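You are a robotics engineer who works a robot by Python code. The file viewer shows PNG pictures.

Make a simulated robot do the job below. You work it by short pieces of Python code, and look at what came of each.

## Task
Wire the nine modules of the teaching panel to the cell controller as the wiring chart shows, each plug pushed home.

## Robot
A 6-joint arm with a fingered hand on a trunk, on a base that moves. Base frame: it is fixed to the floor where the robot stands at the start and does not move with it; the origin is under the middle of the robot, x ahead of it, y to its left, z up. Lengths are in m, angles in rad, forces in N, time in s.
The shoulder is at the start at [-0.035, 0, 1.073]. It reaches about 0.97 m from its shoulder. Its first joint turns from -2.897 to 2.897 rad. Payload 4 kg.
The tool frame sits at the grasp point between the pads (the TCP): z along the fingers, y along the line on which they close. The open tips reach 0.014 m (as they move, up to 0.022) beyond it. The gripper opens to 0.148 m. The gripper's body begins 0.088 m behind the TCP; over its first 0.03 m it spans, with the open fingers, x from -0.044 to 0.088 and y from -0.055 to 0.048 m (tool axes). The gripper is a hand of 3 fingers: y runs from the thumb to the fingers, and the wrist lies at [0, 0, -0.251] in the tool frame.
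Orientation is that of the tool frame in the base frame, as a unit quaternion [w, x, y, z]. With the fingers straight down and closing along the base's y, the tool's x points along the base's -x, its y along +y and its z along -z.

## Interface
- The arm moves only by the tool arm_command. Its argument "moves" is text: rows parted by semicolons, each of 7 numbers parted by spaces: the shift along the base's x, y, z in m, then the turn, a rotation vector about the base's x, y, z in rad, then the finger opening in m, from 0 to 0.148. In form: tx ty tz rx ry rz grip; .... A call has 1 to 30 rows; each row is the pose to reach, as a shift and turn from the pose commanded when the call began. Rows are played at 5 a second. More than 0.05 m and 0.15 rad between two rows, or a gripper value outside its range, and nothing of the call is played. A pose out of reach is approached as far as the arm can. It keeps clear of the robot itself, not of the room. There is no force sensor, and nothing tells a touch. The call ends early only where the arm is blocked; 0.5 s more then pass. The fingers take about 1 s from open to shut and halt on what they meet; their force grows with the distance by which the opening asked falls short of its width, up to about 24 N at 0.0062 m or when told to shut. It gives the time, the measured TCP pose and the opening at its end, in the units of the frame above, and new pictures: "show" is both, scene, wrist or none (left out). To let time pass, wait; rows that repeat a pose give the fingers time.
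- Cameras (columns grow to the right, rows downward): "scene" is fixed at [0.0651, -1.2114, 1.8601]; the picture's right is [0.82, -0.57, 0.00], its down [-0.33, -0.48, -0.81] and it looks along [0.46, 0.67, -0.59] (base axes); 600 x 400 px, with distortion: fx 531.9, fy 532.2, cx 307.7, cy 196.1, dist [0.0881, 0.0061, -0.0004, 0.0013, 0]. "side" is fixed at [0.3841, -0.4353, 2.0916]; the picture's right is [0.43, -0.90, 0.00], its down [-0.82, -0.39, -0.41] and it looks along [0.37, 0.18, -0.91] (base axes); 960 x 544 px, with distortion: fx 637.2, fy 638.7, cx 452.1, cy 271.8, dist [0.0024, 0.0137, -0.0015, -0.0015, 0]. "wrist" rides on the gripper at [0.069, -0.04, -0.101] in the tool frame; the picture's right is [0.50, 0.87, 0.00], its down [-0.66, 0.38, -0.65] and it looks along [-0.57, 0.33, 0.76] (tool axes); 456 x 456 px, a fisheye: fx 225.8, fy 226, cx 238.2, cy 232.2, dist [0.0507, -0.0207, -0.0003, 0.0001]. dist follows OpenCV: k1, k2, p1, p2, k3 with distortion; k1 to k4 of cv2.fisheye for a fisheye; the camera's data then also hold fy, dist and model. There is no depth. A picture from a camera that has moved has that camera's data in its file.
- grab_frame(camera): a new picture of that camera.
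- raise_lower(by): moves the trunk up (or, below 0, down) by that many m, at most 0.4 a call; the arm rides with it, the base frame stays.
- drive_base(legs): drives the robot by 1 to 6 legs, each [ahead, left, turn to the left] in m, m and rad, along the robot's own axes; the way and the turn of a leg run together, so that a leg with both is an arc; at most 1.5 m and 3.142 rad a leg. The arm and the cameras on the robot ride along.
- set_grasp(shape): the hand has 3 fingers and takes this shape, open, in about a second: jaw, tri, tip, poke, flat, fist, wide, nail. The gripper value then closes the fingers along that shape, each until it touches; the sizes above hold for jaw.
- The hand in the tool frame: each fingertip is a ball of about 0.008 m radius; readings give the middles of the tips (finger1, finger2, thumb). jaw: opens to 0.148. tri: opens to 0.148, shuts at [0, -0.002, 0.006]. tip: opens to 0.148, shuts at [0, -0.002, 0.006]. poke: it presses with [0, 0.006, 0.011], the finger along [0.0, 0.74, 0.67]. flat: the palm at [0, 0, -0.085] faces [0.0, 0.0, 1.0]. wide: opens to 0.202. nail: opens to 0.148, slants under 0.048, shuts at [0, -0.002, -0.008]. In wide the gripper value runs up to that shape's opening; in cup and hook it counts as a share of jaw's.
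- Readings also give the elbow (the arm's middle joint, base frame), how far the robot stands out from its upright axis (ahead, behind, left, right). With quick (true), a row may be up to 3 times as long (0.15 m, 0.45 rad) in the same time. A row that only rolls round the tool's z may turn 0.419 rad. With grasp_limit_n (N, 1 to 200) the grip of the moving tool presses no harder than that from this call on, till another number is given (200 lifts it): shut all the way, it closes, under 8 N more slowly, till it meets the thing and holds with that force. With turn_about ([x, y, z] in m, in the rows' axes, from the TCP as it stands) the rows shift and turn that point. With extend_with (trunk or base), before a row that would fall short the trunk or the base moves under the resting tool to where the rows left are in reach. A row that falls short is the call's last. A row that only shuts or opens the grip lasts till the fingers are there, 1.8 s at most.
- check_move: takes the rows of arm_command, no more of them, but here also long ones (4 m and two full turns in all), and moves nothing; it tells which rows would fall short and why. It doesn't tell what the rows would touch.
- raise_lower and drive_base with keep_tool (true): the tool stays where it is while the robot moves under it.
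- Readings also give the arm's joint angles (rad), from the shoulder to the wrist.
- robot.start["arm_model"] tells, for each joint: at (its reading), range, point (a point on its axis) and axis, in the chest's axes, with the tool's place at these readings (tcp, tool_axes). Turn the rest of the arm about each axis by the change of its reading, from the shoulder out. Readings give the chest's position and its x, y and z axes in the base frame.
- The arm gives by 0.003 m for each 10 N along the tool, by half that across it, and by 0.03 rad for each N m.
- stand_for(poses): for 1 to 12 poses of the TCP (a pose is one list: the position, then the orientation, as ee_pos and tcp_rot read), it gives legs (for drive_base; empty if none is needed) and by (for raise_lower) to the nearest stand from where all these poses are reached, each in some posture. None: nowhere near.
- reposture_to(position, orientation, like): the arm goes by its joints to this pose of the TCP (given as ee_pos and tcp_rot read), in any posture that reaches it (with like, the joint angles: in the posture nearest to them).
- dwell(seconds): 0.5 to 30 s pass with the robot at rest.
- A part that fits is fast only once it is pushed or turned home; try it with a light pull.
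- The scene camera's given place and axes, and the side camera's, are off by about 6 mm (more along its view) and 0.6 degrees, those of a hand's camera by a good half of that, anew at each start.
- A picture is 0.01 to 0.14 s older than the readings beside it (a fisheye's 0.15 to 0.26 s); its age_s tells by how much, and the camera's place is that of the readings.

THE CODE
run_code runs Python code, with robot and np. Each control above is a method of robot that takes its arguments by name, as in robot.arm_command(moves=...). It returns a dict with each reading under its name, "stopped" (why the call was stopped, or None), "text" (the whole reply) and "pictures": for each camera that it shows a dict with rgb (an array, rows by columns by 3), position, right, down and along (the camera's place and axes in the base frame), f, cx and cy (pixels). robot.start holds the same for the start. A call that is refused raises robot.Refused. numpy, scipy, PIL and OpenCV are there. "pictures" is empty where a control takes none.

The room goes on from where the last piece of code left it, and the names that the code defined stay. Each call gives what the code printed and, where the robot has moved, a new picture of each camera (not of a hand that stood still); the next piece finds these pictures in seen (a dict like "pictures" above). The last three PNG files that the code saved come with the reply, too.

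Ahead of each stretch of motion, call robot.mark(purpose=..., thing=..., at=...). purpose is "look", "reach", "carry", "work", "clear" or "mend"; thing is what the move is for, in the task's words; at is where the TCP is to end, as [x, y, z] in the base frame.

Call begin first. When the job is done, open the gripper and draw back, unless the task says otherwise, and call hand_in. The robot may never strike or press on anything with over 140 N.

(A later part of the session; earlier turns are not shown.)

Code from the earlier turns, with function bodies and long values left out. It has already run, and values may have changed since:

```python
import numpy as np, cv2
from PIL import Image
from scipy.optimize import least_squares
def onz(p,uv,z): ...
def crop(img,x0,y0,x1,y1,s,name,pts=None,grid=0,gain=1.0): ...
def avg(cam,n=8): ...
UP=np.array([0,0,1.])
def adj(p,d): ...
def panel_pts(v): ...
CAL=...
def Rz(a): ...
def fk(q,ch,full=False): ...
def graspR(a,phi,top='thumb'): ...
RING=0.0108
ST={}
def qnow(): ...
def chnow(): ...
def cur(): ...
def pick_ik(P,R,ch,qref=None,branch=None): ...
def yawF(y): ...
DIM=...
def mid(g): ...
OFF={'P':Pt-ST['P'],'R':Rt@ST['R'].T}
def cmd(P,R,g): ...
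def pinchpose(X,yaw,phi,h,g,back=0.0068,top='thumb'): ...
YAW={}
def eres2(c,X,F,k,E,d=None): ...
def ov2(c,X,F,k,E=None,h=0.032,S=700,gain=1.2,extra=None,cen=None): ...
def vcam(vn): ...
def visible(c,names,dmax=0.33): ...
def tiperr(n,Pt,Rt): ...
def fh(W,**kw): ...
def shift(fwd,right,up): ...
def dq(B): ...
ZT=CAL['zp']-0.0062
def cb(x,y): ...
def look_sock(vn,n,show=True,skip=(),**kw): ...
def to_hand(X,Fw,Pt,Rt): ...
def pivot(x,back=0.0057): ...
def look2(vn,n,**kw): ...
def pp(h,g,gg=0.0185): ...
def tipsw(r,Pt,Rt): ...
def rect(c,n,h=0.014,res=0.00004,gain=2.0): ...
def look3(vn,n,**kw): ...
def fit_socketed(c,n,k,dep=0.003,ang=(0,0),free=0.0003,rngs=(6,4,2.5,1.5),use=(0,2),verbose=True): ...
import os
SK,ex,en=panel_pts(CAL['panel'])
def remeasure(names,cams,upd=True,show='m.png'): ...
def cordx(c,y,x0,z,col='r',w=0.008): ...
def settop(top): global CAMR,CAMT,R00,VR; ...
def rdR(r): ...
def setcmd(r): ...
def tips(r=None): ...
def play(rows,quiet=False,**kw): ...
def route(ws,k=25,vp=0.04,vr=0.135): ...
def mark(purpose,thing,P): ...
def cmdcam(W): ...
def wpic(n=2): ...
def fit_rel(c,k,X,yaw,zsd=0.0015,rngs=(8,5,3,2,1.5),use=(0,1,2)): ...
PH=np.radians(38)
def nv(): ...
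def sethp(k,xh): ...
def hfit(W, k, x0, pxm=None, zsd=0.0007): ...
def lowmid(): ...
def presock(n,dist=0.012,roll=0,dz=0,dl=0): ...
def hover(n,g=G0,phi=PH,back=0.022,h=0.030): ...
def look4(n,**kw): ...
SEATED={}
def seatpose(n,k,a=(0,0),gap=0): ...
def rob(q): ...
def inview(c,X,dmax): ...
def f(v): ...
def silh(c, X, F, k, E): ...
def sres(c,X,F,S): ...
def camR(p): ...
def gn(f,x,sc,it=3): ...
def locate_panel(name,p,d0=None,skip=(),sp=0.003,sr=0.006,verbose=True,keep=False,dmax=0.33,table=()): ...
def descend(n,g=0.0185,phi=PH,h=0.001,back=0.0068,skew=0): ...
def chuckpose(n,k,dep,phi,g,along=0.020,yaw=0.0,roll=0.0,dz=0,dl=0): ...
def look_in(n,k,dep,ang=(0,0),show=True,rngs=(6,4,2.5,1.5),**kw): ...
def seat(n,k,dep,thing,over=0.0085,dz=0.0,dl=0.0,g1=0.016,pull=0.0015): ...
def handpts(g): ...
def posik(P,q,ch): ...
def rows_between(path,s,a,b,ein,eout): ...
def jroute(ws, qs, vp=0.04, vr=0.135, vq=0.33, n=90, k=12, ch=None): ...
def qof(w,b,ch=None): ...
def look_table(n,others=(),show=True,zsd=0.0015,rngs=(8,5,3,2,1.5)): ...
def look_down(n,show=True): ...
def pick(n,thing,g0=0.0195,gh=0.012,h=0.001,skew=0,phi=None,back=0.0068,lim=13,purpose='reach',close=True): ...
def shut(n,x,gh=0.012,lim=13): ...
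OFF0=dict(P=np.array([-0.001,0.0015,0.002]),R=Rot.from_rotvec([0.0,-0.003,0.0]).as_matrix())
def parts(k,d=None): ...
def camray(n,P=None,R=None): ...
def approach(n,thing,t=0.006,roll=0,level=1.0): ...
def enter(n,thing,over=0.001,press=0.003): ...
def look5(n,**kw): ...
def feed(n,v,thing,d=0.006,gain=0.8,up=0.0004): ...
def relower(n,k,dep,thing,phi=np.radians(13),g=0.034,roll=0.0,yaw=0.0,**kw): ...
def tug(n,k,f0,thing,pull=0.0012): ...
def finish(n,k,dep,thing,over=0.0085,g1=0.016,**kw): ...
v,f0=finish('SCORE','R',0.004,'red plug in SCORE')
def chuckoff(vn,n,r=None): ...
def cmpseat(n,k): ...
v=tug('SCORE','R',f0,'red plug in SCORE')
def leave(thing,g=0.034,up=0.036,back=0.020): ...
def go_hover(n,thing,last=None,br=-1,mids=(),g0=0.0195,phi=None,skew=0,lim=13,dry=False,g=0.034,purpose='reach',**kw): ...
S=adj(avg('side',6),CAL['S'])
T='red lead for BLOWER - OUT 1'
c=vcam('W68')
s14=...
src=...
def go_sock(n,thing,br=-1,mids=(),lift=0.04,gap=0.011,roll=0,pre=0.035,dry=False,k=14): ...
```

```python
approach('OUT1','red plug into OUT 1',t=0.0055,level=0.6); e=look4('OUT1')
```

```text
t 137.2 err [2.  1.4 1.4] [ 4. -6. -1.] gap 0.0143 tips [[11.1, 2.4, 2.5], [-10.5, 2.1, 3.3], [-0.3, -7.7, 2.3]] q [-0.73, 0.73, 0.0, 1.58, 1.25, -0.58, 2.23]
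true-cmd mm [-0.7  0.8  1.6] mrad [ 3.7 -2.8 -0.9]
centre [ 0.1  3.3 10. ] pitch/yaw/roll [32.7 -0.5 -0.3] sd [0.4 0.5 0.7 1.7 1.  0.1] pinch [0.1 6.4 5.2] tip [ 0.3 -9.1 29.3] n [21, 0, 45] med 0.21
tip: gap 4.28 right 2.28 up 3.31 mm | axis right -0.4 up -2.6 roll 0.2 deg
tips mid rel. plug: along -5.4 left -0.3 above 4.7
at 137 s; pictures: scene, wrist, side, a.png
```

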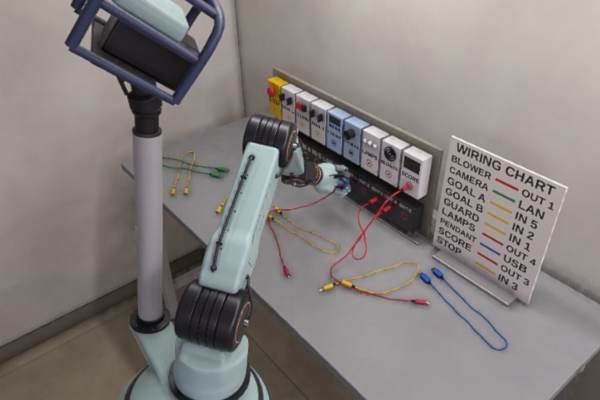

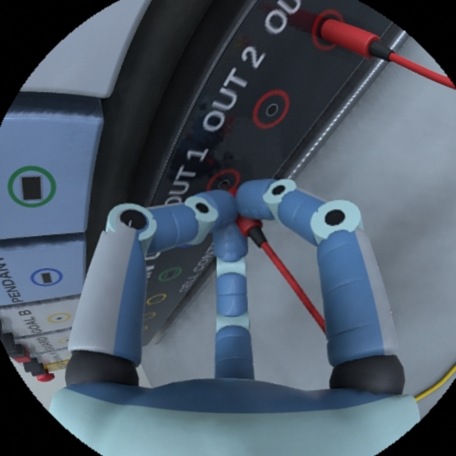

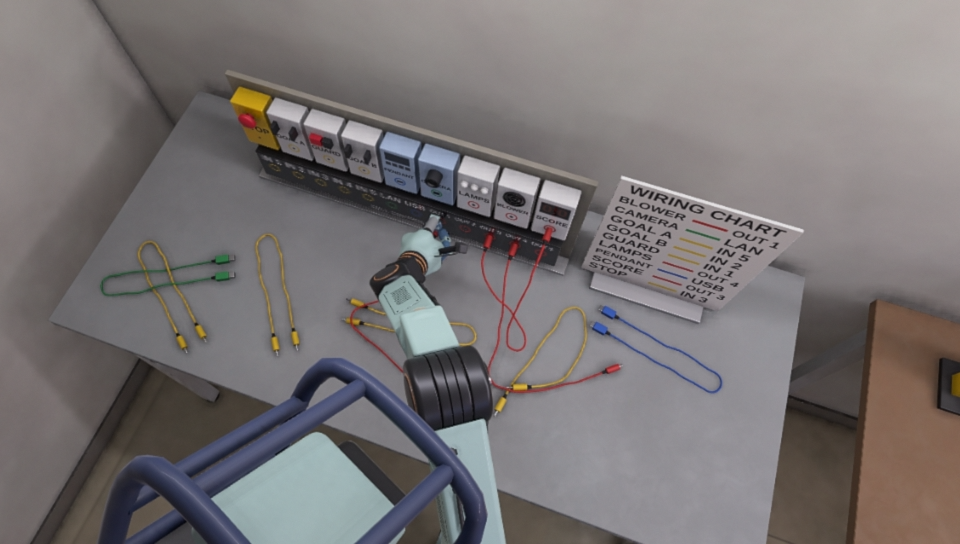

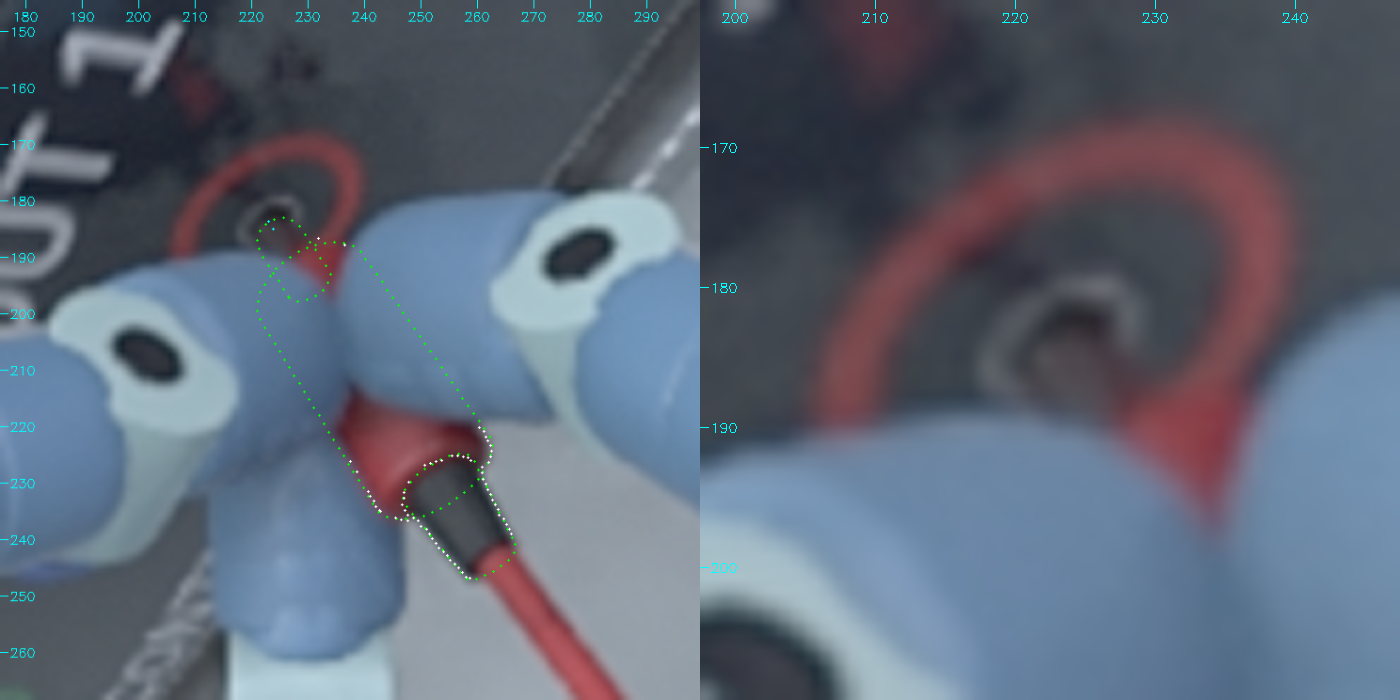

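```python
def insert(n,thing,d=0.0055,gain=0.55,mind=0.0012,**kw):
    enter(n,thing,**kw); e,v=look5(n); os.replace('a.png','b.png')
    if v[0]<mind or -e[0]<0.0002: raise RuntimeError('not in?')
    feed(n,v,thing,d=d,gain=gain); return look5(n)
e,v=insert('OUT1','red plug into OUT 1')
```

```text
along ray 5.8 across [-0.8  0.3 -0.4]
t 138.3 err [-0.3  1.4  2. ] [ 5. -3. -2.] gap 0.0152 tips [[11.1, 2.4, 2.5], [-10.5, 2.1, 3.3], [-0.3, -6.9, 0.4]] q [-0.73, 0.75, 0.0, 1.54, 1.27, -0.57, 2.21]
true-cmd mm [-1.9  0.5  2.5] mrad [ 3.1 -2.4 -1.5]
centre [0.3 4.  9.5] pitch/yaw/roll [32.6 -2.  -0.3] sd [0.4 0.3 0.6 1.3 0.8 0.1] pinch [0.1 7.1 4.7] tip [ 1.  -8.4 28.9] n [27, 0, 40] med 0.16
tip: gap -1.69 right 0.83 up 0.30 mm | axis right 1.1 up -2.7 roll 0.1 deg
tips mid rel. plug: along -4.6 left -0.2 above 5.0
OUT1 depth 2.54 (sd 0.44) shoulder gap 6.46 | axis right 2.4 up -0.3 | off 0.15 -0.08 | n 69 med 0.17
load 1.1
t 139.4 err [-2.3  0.6  3.3] [ 4.  0. -1.] gap 0.0148 tips [[10.9, 3.4, 3.1], [-10.8, 3.4, 4.0], [0.4, -6.9, 1.7]] q [-0.72, 0.75, 0.0, 1.53, 1.28, -0.56, 2.19]
true-cmd mm [-3.8  0.4  2.7] mrad [ 2.5 -0.7  0.1]
centre [0.1 5.2 9.1] pitch/yaw/roll [32.6 -2.2 -0.3] sd [0.4 0.3 0.6 1.5 1.  0.1] pinch [-0.2  8.3  4.3] tip [ 1.  -7.2 28.5] n [30, 0, 38] med 0.21
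tip: gap -4.23 right 1.18 up -0.06 mm | axis right 1.3 up -2.8 roll 0.1 deg
tips mid rel. plug: along -3.7 left -0.2 above 4.5
OUT1 depth 5.16 (sd 0.35) shoulder gap 3.84 | axis right 2.5 up 0.4 | off 0.21 -0.09 | n 80 med 0.21
load 3.0
at 139 s; pictures: scene, wrist, side, b.png, a.png
```

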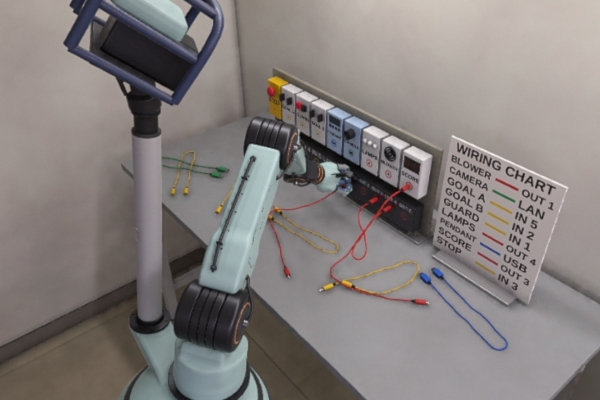

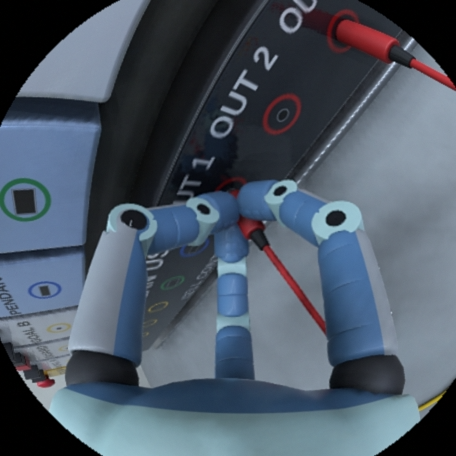

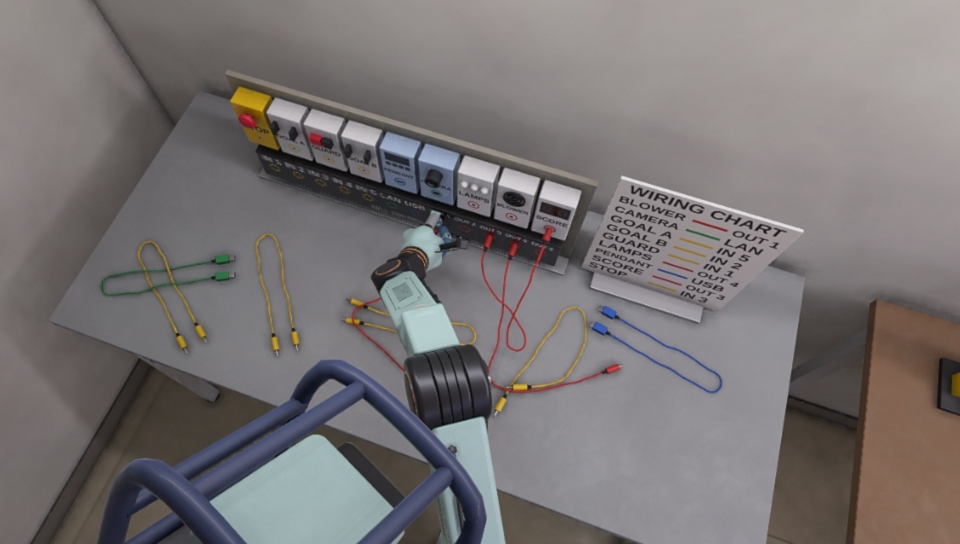

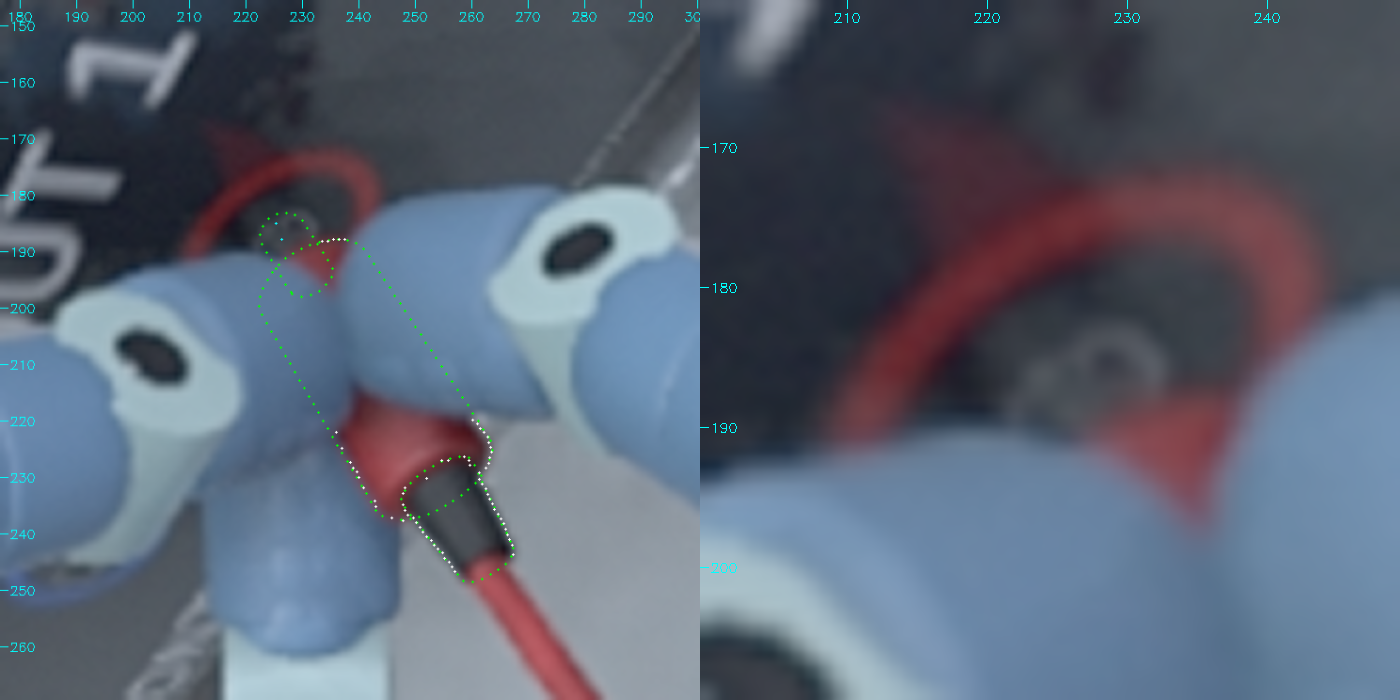

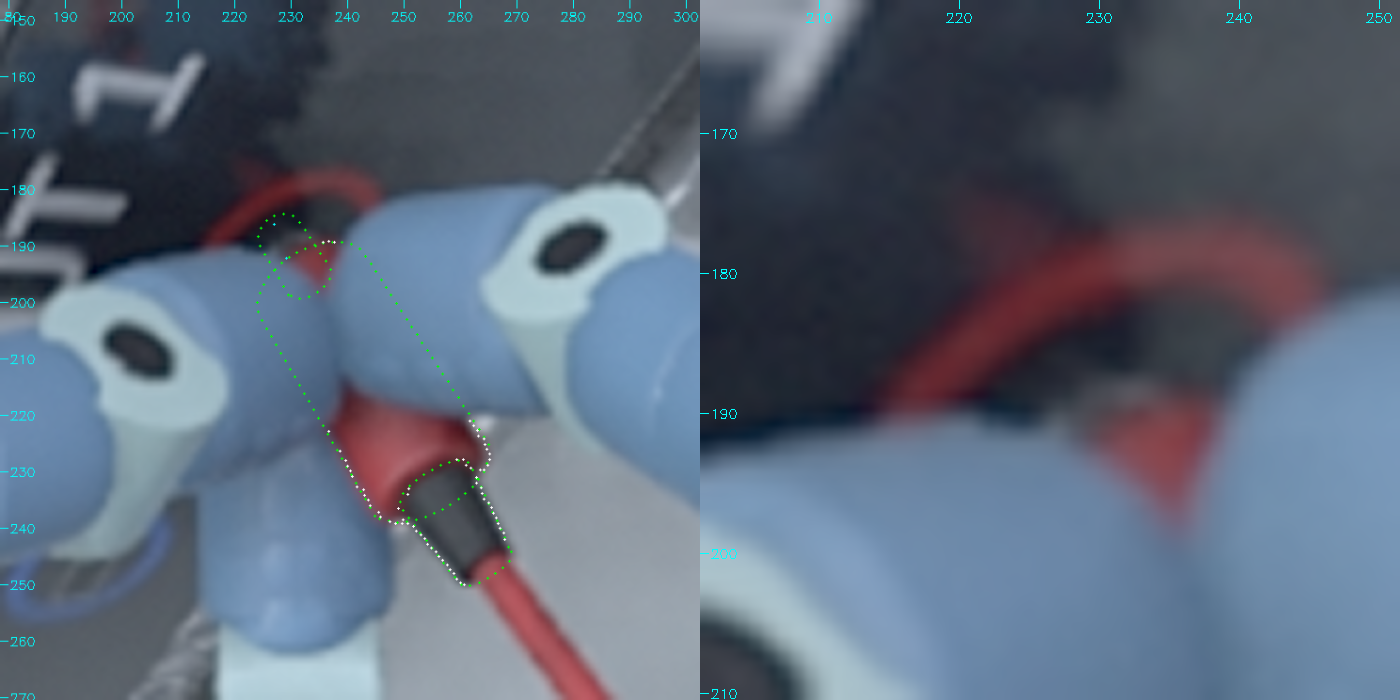

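```python
s26=open('lib26.py').read().replace("err=np.array([m@ex+v[1]*l*0.4,m[2]+v[2]*l*0.4])","err=np.array([m@ex,m[2]-0.0003])").replace("over=0.0085","over=0.009").replace("g1=g1); return v,f0","g1=g1); cmpseat(n,k); return v,f0")
open('lib26.py','w').write(s26); exec(s26)
v,f0=finish('OUT1','R',0.0048,'red plug in OUT 1')
```

```text
adjust 0
rows 4 clear table/panel/chart/wall [ 0.046 -0.002  0.245  0.747]
 margin 0.30 max dq [0.01 0.05 0.   0.05 0.2  0.13 0.2 ] end q [-0.75  0.9   0.    1.63  0.78 -1.04  2.7 ]
t 141.9 err [1.9 1.2 2.8] [3. 1. 4.] gap 0.0352 tips [[20.3, 12.4, 5.9], [-20.9, 12.1, 5.9], [0.1, -27.5, 6.1]] q [-0.75, 0.9, 0.0, 1.62, 0.78, -1.03, 2.7]
true-cmd mm [ 1.  -0.3  2. ] mrad [-2.4 13.5  1.2]
OUT1 depth 5.16 (sd 0.51) shoulder gap 3.84 | axis right 0.5 up 1.6 | off 0.15 -0.01 | n 94 med 0.14
   in hand [-1.2 -1.1  9.7] [15.4 -0.6  0. ]
chuck off axis right/up [ 1.2 -0.5] behind shoulder 19.8
t 144.0 err [-2.4  1.9  3.6] [ 1. -1.  4.] gap 0.0097 tips [[11.3, 7.2, 5.8], [-8.7, 4.2, 3.1], [0.0, -9.8, 4.6]] q [-0.75, 0.91, 0.0, 1.59, 0.78, -1.02, 2.69]
true-cmd mm [-7.1  0.1  3.1] mrad [-0.2 -2.   1.6]
OUT1 depth 7.48 (sd 0.65) shoulder gap 1.52 | axis right 1.6 up 2.7 | off -0.02 -0.10 | n 71 med 0.30
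   in hand [0.8 1.5 7.7] [15.6 -1.7 -0.1]
load mm 8.0
NOT HOME YET
chuck [18.4 -0.3  0.8]
at 144 s; pictures: scene, wrist, side, a.png
```

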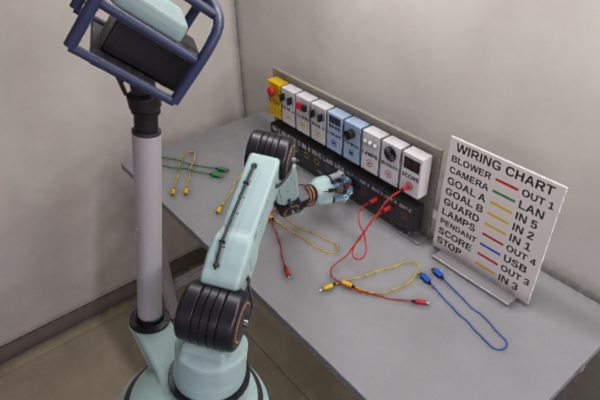

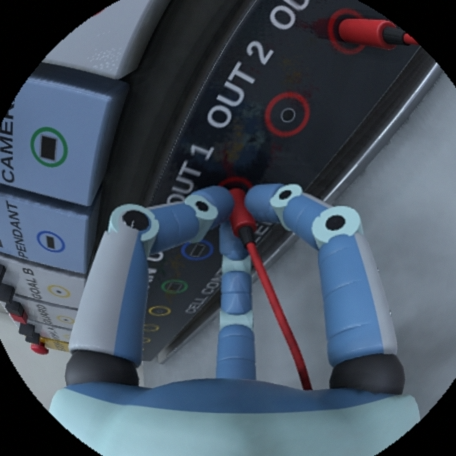

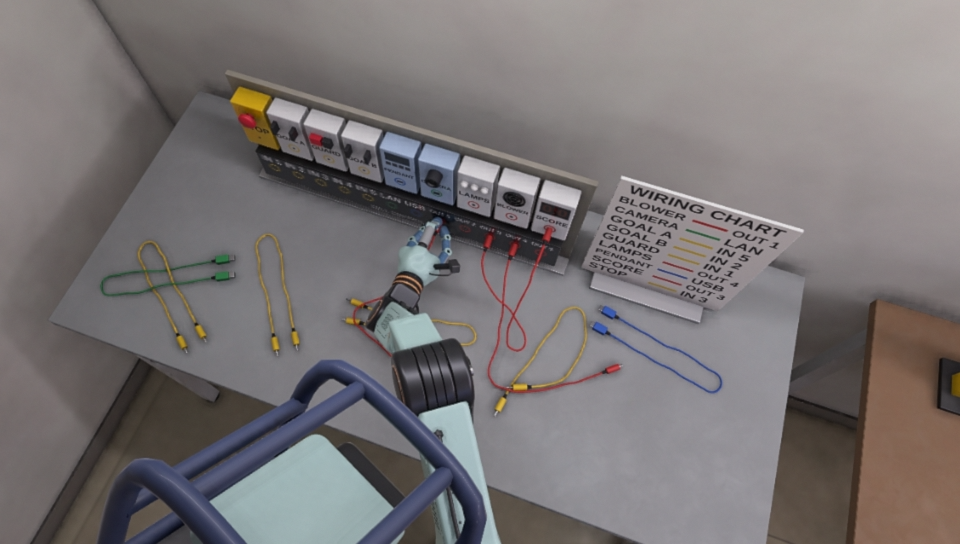

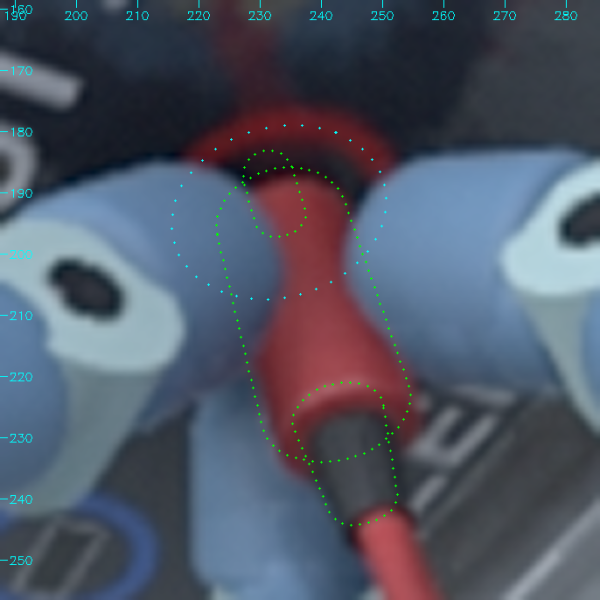

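```python
def more(n,k,f0,thing,d=0.004,dl=0,dz=0):
    rows=[shift(d/2,dl,dz),shift(d,dl,dz)]; mark('work',thing,rows[-1][0]); play(rows)
    v=look_in(n,k,DIM[k]['pl']-0.0005,rngs=(4,2.5,1.5),show=False); print('load %.1f'%((f0-OFF['P']@en)*1e3)); cmpseat(n,k); return v
v=more('OUT1','R',f0,'red plug in OUT 1',0.004,0.0006,0.0006)
```

```text
t 144.5 err [-5.7  1.9  1.9] [ 1. -1.  4.] gap 0.0098 tips [[9.8, 7.4, 4.9], [-8.0, 5.1, 4.1], [0.0, -9.8, 4.6]] q [-0.74, 0.91, 0.0, 1.58, 0.78, -1.01, 2.68]
true-cmd mm [-8.1  0.5  2.8] mrad [-0.3 -1.9  2.5]
OUT1 depth 10.78 (sd 0.61) shoulder gap -1.78 | axis right 1.8 up 3.0 | off -0.08 -0.00 | n 72 med 0.26
   in hand [0.7 1.5 7.9] [15.9 -1.9 -0.1]
load 8.9
chuck [15.3 -0.5  0.7]
at 145 s; pictures: scene, wrist, side, a.png
```

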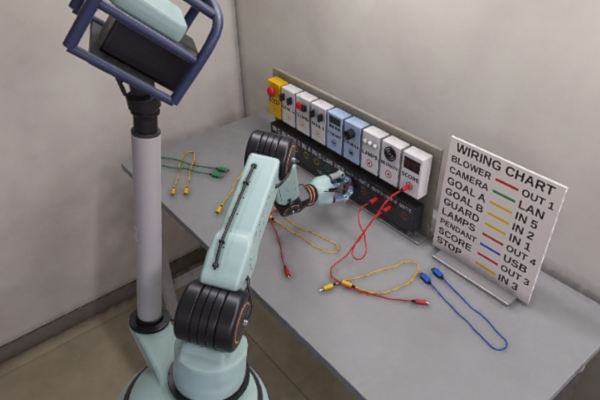

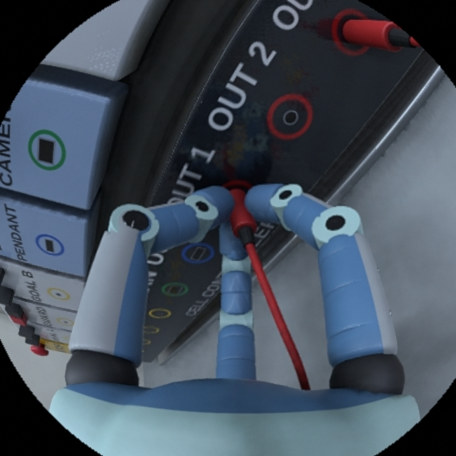

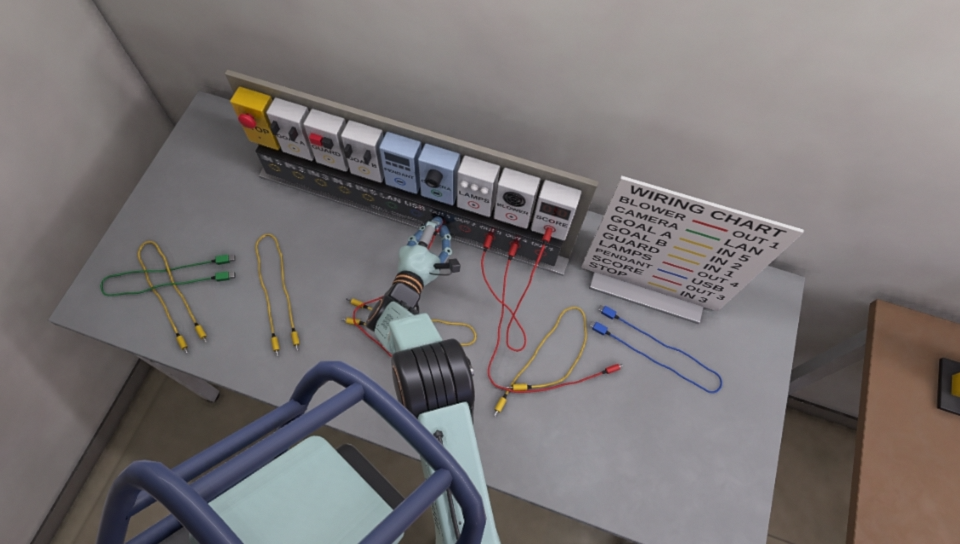

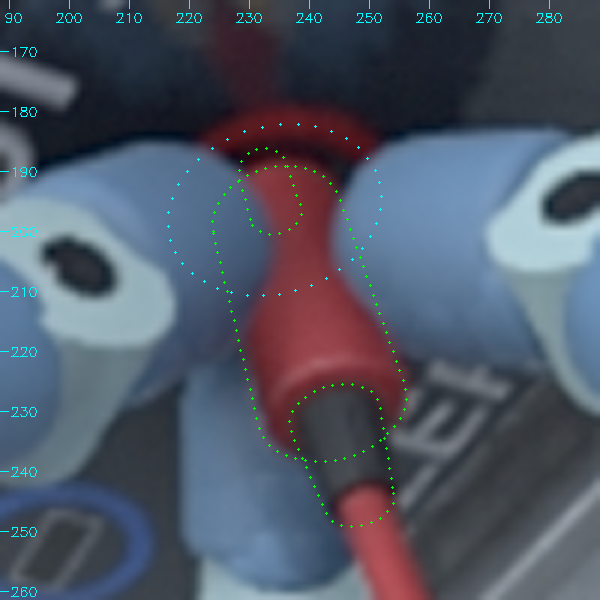

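```python
v=more('OUT1','R',f0,'red plug in OUT 1',0.002)
v=tug('OUT1','R',f0,'red plug in OUT 1'); cmpseat('OUT1','R'); SEATED['OUT1']='R'
S=adj(avg('side',6),CAL['S']); C=adj(avg('scene',6),CAL['C'])
X=onz(C,[287,271.5],CAL['zp'])[0]; Xb=onz(C,[281,262],0.823)[0]; CAL['R2b']=X; YAW['R2b']=np.arctan2(*(X-Xb)[1::-1]); remeasure(['R2b'],[C])
```

```text
t 145.0 err [-7.4  1.8  2.1] [-0. -0.  3.] gap 0.0099 tips [[9.8, 7.4, 4.9], [-8.2, 6.0, 3.8], [0.0, -9.8, 4.6]] q [-0.74, 0.91, 0.0, 1.58, 0.78, -1.01, 2.68]
true-cmd mm [-9.7  0.4  3. ] mrad [-0.8 -0.4  2.3]
OUT1 depth 10.70 (sd 0.59) shoulder gap -1.70 | axis right 2.0 up 2.8 | off -0.07 0.01 | n 75 med 0.24
   in hand [0.7 1.8 7.5] [15.8 -2.2 -0.1]
load 10.5
chuck [15.2 -0.7  0.7]
t 145.7 err [2.2 2.5 4.2] [-0. -4.  1.] gap 0.0091 tips [[9.8, 7.4, 4.9], [-8.9, 4.7, 4.7], [0.0, -9.8, 4.6]] q [-0.75, 0.9, 0.0, 1.6, 0.78, -1.02, 2.69]
true-cmd mm [0.9 1.  2.8] mrad [-0.1 -1.3  2.3]
OUT1 depth 10.37 (sd 0.59) shoulder gap -1.37 | axis right 1.0 up 1.8 | off -0.03 -0.03 | n 71 med 0.21
   in hand [0.5 1.3 8.2] [14.8 -1.1 -0. ]
pull mm 0.0
chuck [15.9 -0.5  0.8]
R2b [ 0.61   -0.2984  0.8271] yaw -107.1 moved mm [-2.4 -1.7] deg -6.3 n [33] med 0.13
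at 146 s; pictures: scene, wrist, side, a.png, m.png
```

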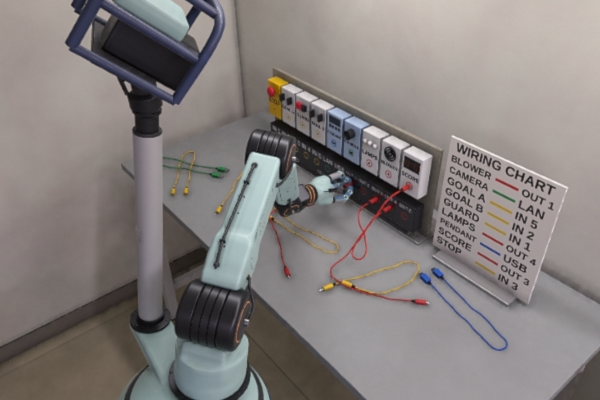

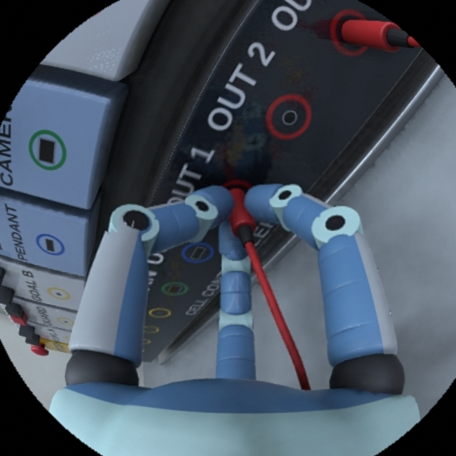

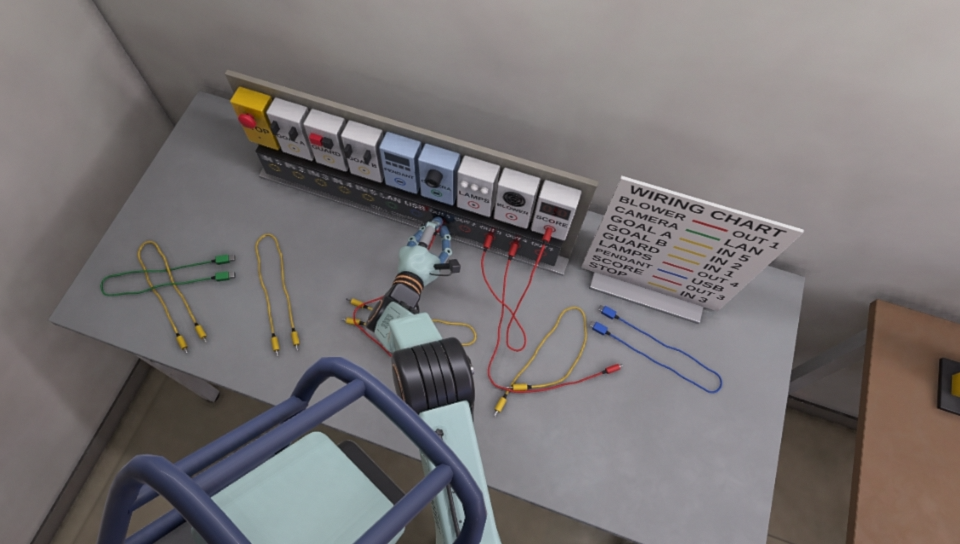

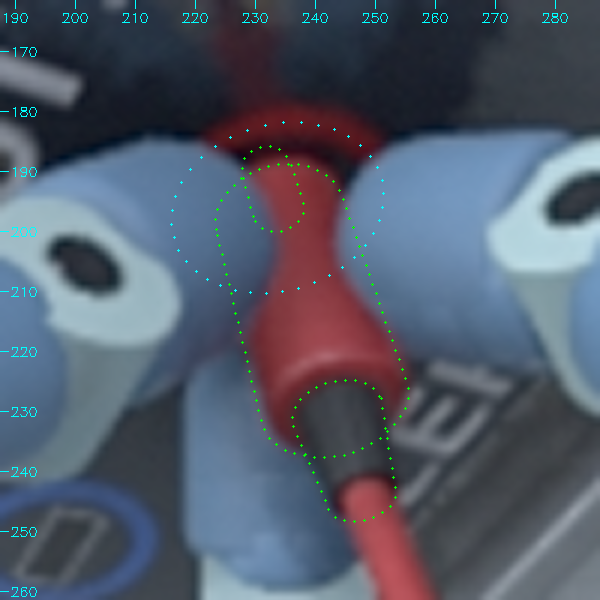

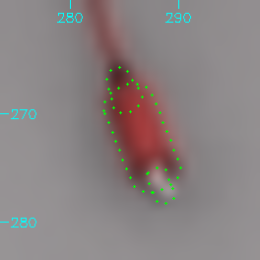

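```python
for sk in (0,5,10):
    P=pinchpose(CAL['R2b'],YAW['R2b']+np.radians(sk),PH,0.001,0.0195); print(sk,qof(P,-1).round(2),qof(P,1).round(2))
rows=go_hover('R2b',T,last='red plug in OUT 1',mids=[(0.80,-0.21,0.97),(0.66,-0.25,0.94)],dry=True)
print([round(float(np.degrees(-np.arcsin(r_[1][2,2])))) for r_ in rows])
```

```text
0 [-0.86  0.88  0.    1.54  2.73 -1.52  3.  ] [-0.86  0.88  0.    1.54 -0.41  1.52 -0.14]
5 [-0.88  0.87  0.    1.57  2.68 -1.49  2.97] [-0.88  0.87  0.    1.57 -0.46  1.49 -0.17]
10 [-0.91  0.86  0.    1.6   2.63 -1.47  2.95] [-0.91  0.86  0.    1.6  -0.51  1.47 -0.19]
rows 19 clear [0.019 0.007 0.261 0.64 ] margin 0.03 min|q6| 1.02 end q [-0.88  0.88  0.    1.44  2.74 -1.61  2.97]
[[-0.75  0.91  0.    1.6   0.78 -1.02  2.69]
 [-0.77  0.82  0.    1.67  0.81 -1.02  2.66]
 [-0.98  0.61  0.    1.89  1.46 -1.23  2.76]
 [-1.13  0.64  0.    1.83  2.1  -1.45  2.86]
 [-0.89  0.81  0.    1.45  2.75 -1.66  2.96]
 [-0.88  0.88  0.    1.44  2.74 -1.61  2.97]]
[13, 14, 15, 17, 19, 21, 24, 26, 28, 30, 32, 33, 35, 36, 37, 38, 38, 38, 38]
at 146 s; pictures: none, as the robot has not moved
```

```python
src='''
BR=[-1]
def pinchpose(X,yaw,phi,h,g,back=0.0068,top='thumb'):
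    a=np.array([np.cos(yaw),np.sin(yaw),0]); R=graspR(a,phi); m=np.array([X[0],X[1],ZT+h])-a*back
    w=cmd(m-R@mid(g),R,g); q=pick_ik(w[0],w[1],chnow(),branch=BR[0])
    if q is not None and 2.95<q[6]<3.03:
        R=R@Rz(2.95-q[6]); w=cmd(m-R@mid(g),R,g)
    return w
'''
open('lib28.py','w').write(src); exec(src)
go_hover('R2b',T,last='red plug in OUT 1',mids=[(0.80,-0.21,0.97),(0.66,-0.25,0.94)],skew=np.radians(5))
look_table('R2b');
```

```text
rows 18 clear [0.019 0.007 0.261 0.641] margin 0.05 min|q6| 1.02 end q [-0.91  0.86  0.    1.48  2.7  -1.59  2.95]
t 150.8 err [ 2.9 -0.1  1.8] [-1.  2. -4.] gap 0.0194 tips [[14.5, 9.5, 5.4], [-14.8, 8.2, 5.7], [-0.3, -17.5, 5.3]] q [-0.91, 0.86, 0.0, 1.48, 2.7, -1.59, 2.95]
W79 sd [3. 3. 3. 6. 6. 6.] {} med 0.00
true-cmd mm [1.8 0.5 2.5] mrad [-3.   0.2 -4.1]
W79 R2b shift [ 1.   2.5 -1.2] yaw -108.2 (was -107.1) sd [ 0.4  0.9  1.  11.9] med 0.30 83
at 151 s; pictures: scene, wrist, side, a.png
```

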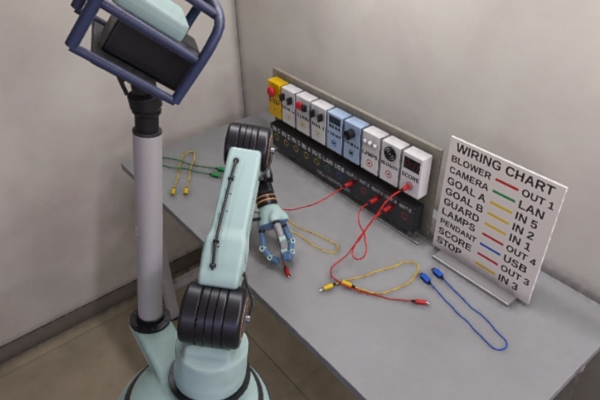

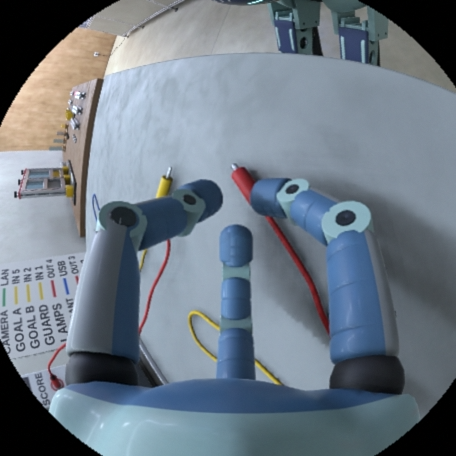

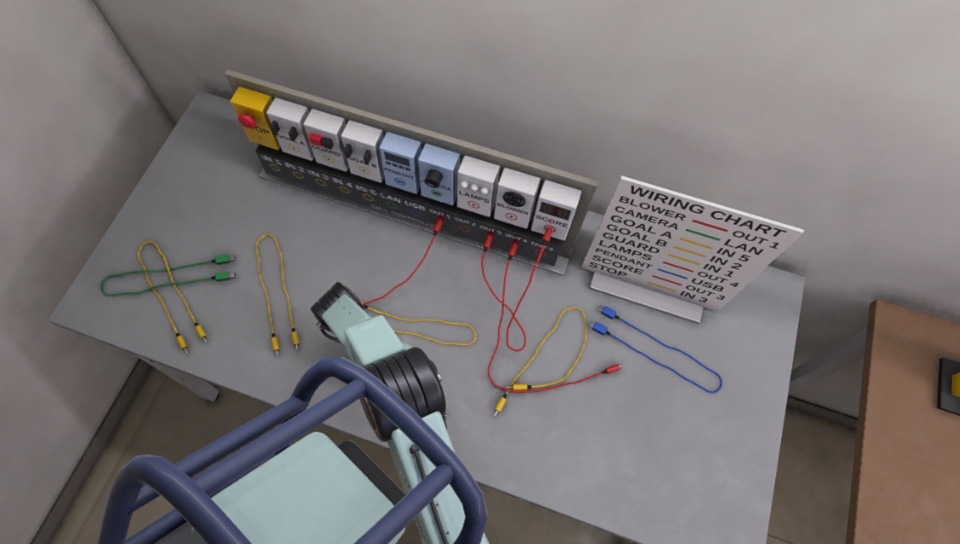

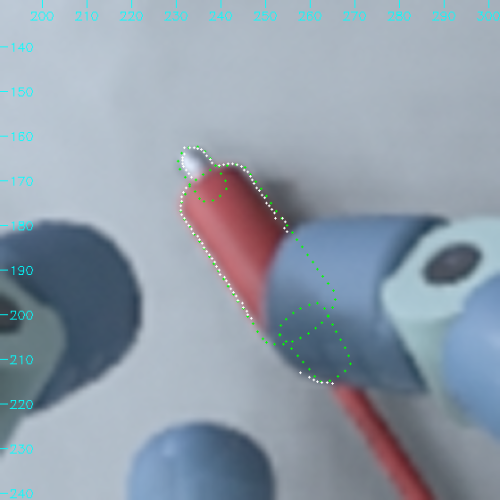

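```python
x=pick('R2b',T,h=0.003,skew=np.radians(4))
OFF0['P']=np.array([-0.0005,0.0015,0.0018])
go_sock('BLOWER',T,mids=[(0.68,-0.29,0.96),(0.80,-0.28,1.005)]); e=look4('BLOWER')
```

```text
t 152.1 err [1.5 2.6 5.4] [-6. -4.  2.] gap 0.0192 tips [[15.6, 4.1, 4.6], [-15.2, 4.6, 5.0], [-0.3, -17.5, 5.3]] q [-0.88, 0.88, 0.0, 1.54, 2.7, -1.52, 2.95]
grip fit [ 0.1  1.6 14.1] [37.5 -6.7  1.1] pivot [-0.6  5.1  9.6] n 99 med 0.34
tips mid rel. plug: along -9.0 left -1.1 above 3.5
t 153.0 err [1.1 1.6 2.6] [-6. -2.  1.] gap 0.0149 tips [[11.7, 3.3, 3.8], [-11.3, 2.0, 3.5], [-0.3, -8.1, 3.8]] q [-0.88, 0.88, 0.0, 1.54, 2.7, -1.52, 2.95]
rows 19 clear [0.009 0.023 0.134 0.683] margin 0.05 min|q6| 0.33 end q [-0.49  0.35  0.    1.86  1.21 -0.33  2.07]
elev [38, 39, 42, 44, 45, 47, 47, 47, 47, 46, 45, 43, 42, 40, 39, 38, 38, 38, 38]
t 157.2 err [1.  1.9 0.6] [-2.  1. -2.] gap 0.0129 tips [[12.5, 6.4, 5.3], [-11.7, 6.6, 6.2], [0.1, -13.8, 6.1]] q [-0.49, 0.35, 0.0, 1.86, 1.22, -0.33, 2.05]
true-cmd mm [-0.1  1.   0.6] mrad [-2.5  2.5 -1.1]
centre [ 0.8 -5.   8.7] pitch/yaw/roll [49.6 -3.6  1.1] sd [ 0.5  2.4  3.5 10.1  2.1  0.1] pinch [ 0.4 -0.7  5. ] tip [  2.2 -22.5  23.5] n [0, 0, 10] med 0.19
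tip: gap 11.47 right 0.23 up 11.52 mm | axis right -0.5 up 11.7 roll 0.8 deg
tips mid rel. plug: along -10.7 left -0.4 above -5.2
at 157 s; pictures: scene, wrist, side, d.png, a.png
```

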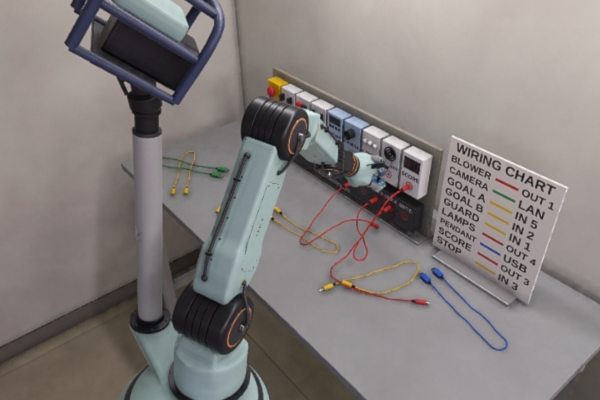

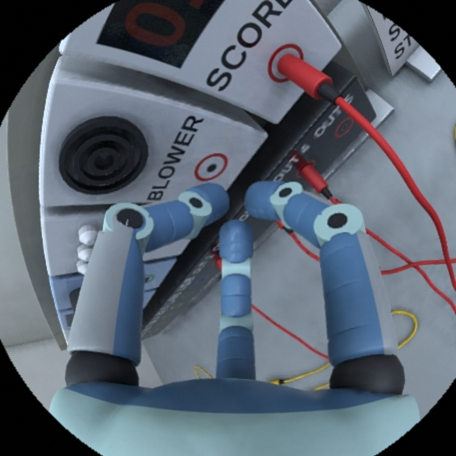

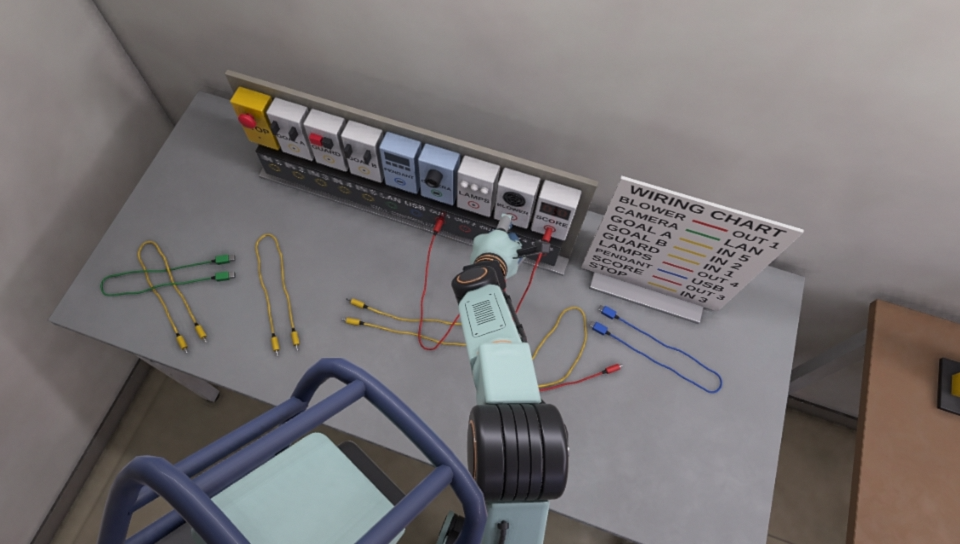

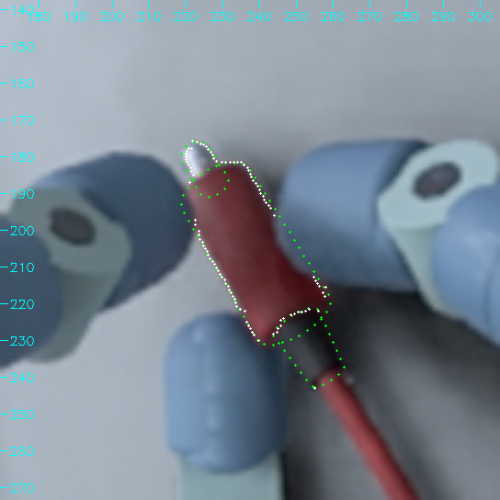

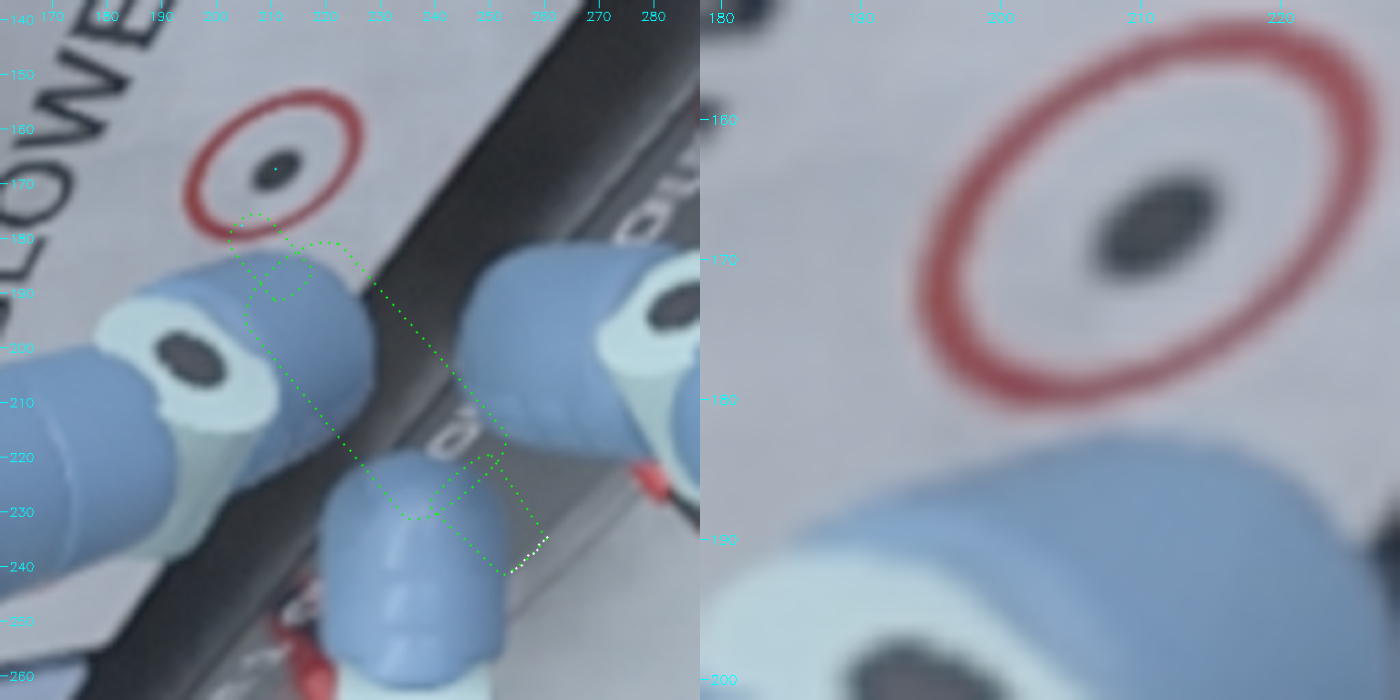

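```python
W=wpic(4); vn=nv(); c,Es=locate_panel(vn,W); S=adj(avg('side',6),CAL['S']); C=adj(avg('scene',8),CAL['C'])
X,F,E,v=fit_socketed(c,'SCORE','R',dep=0.009,rngs=(3,2,1.5))
ringp=[SK['SCORE']+RING*(ex*np.cos(t)+UP*np.sin(t)) for t in np.linspace(0,6.28,40)]
Image.fromarray(np.hstack([ov2(c,*seatpose('SCORE','R'),'R',None,S=640,h=0.028,gain=1.2,extra=ringp),crop(C['rgb'],330,180,410,260,8,None,gain=1.4,grid=10)])).save('a.png')
crop(W['rgb'],200,130,456,386,4,'w.png',gain=1.3,grid=20);
```

```text
W81 sd [0.3 0.5 0.2 3.5 1.9 1.5] {'OUT5': 35, 'BLOWER': 48, 'SCORE': 31, 'SCORE*': 111} med 0.31
SCORE depth 9.20 (sd 0.33) shoulder gap -0.20 | axis right -0.1 up 1.8 | off 0.05 0.11 | n 147 med 0.19
at 158 s; pictures: a.png, w.png
```

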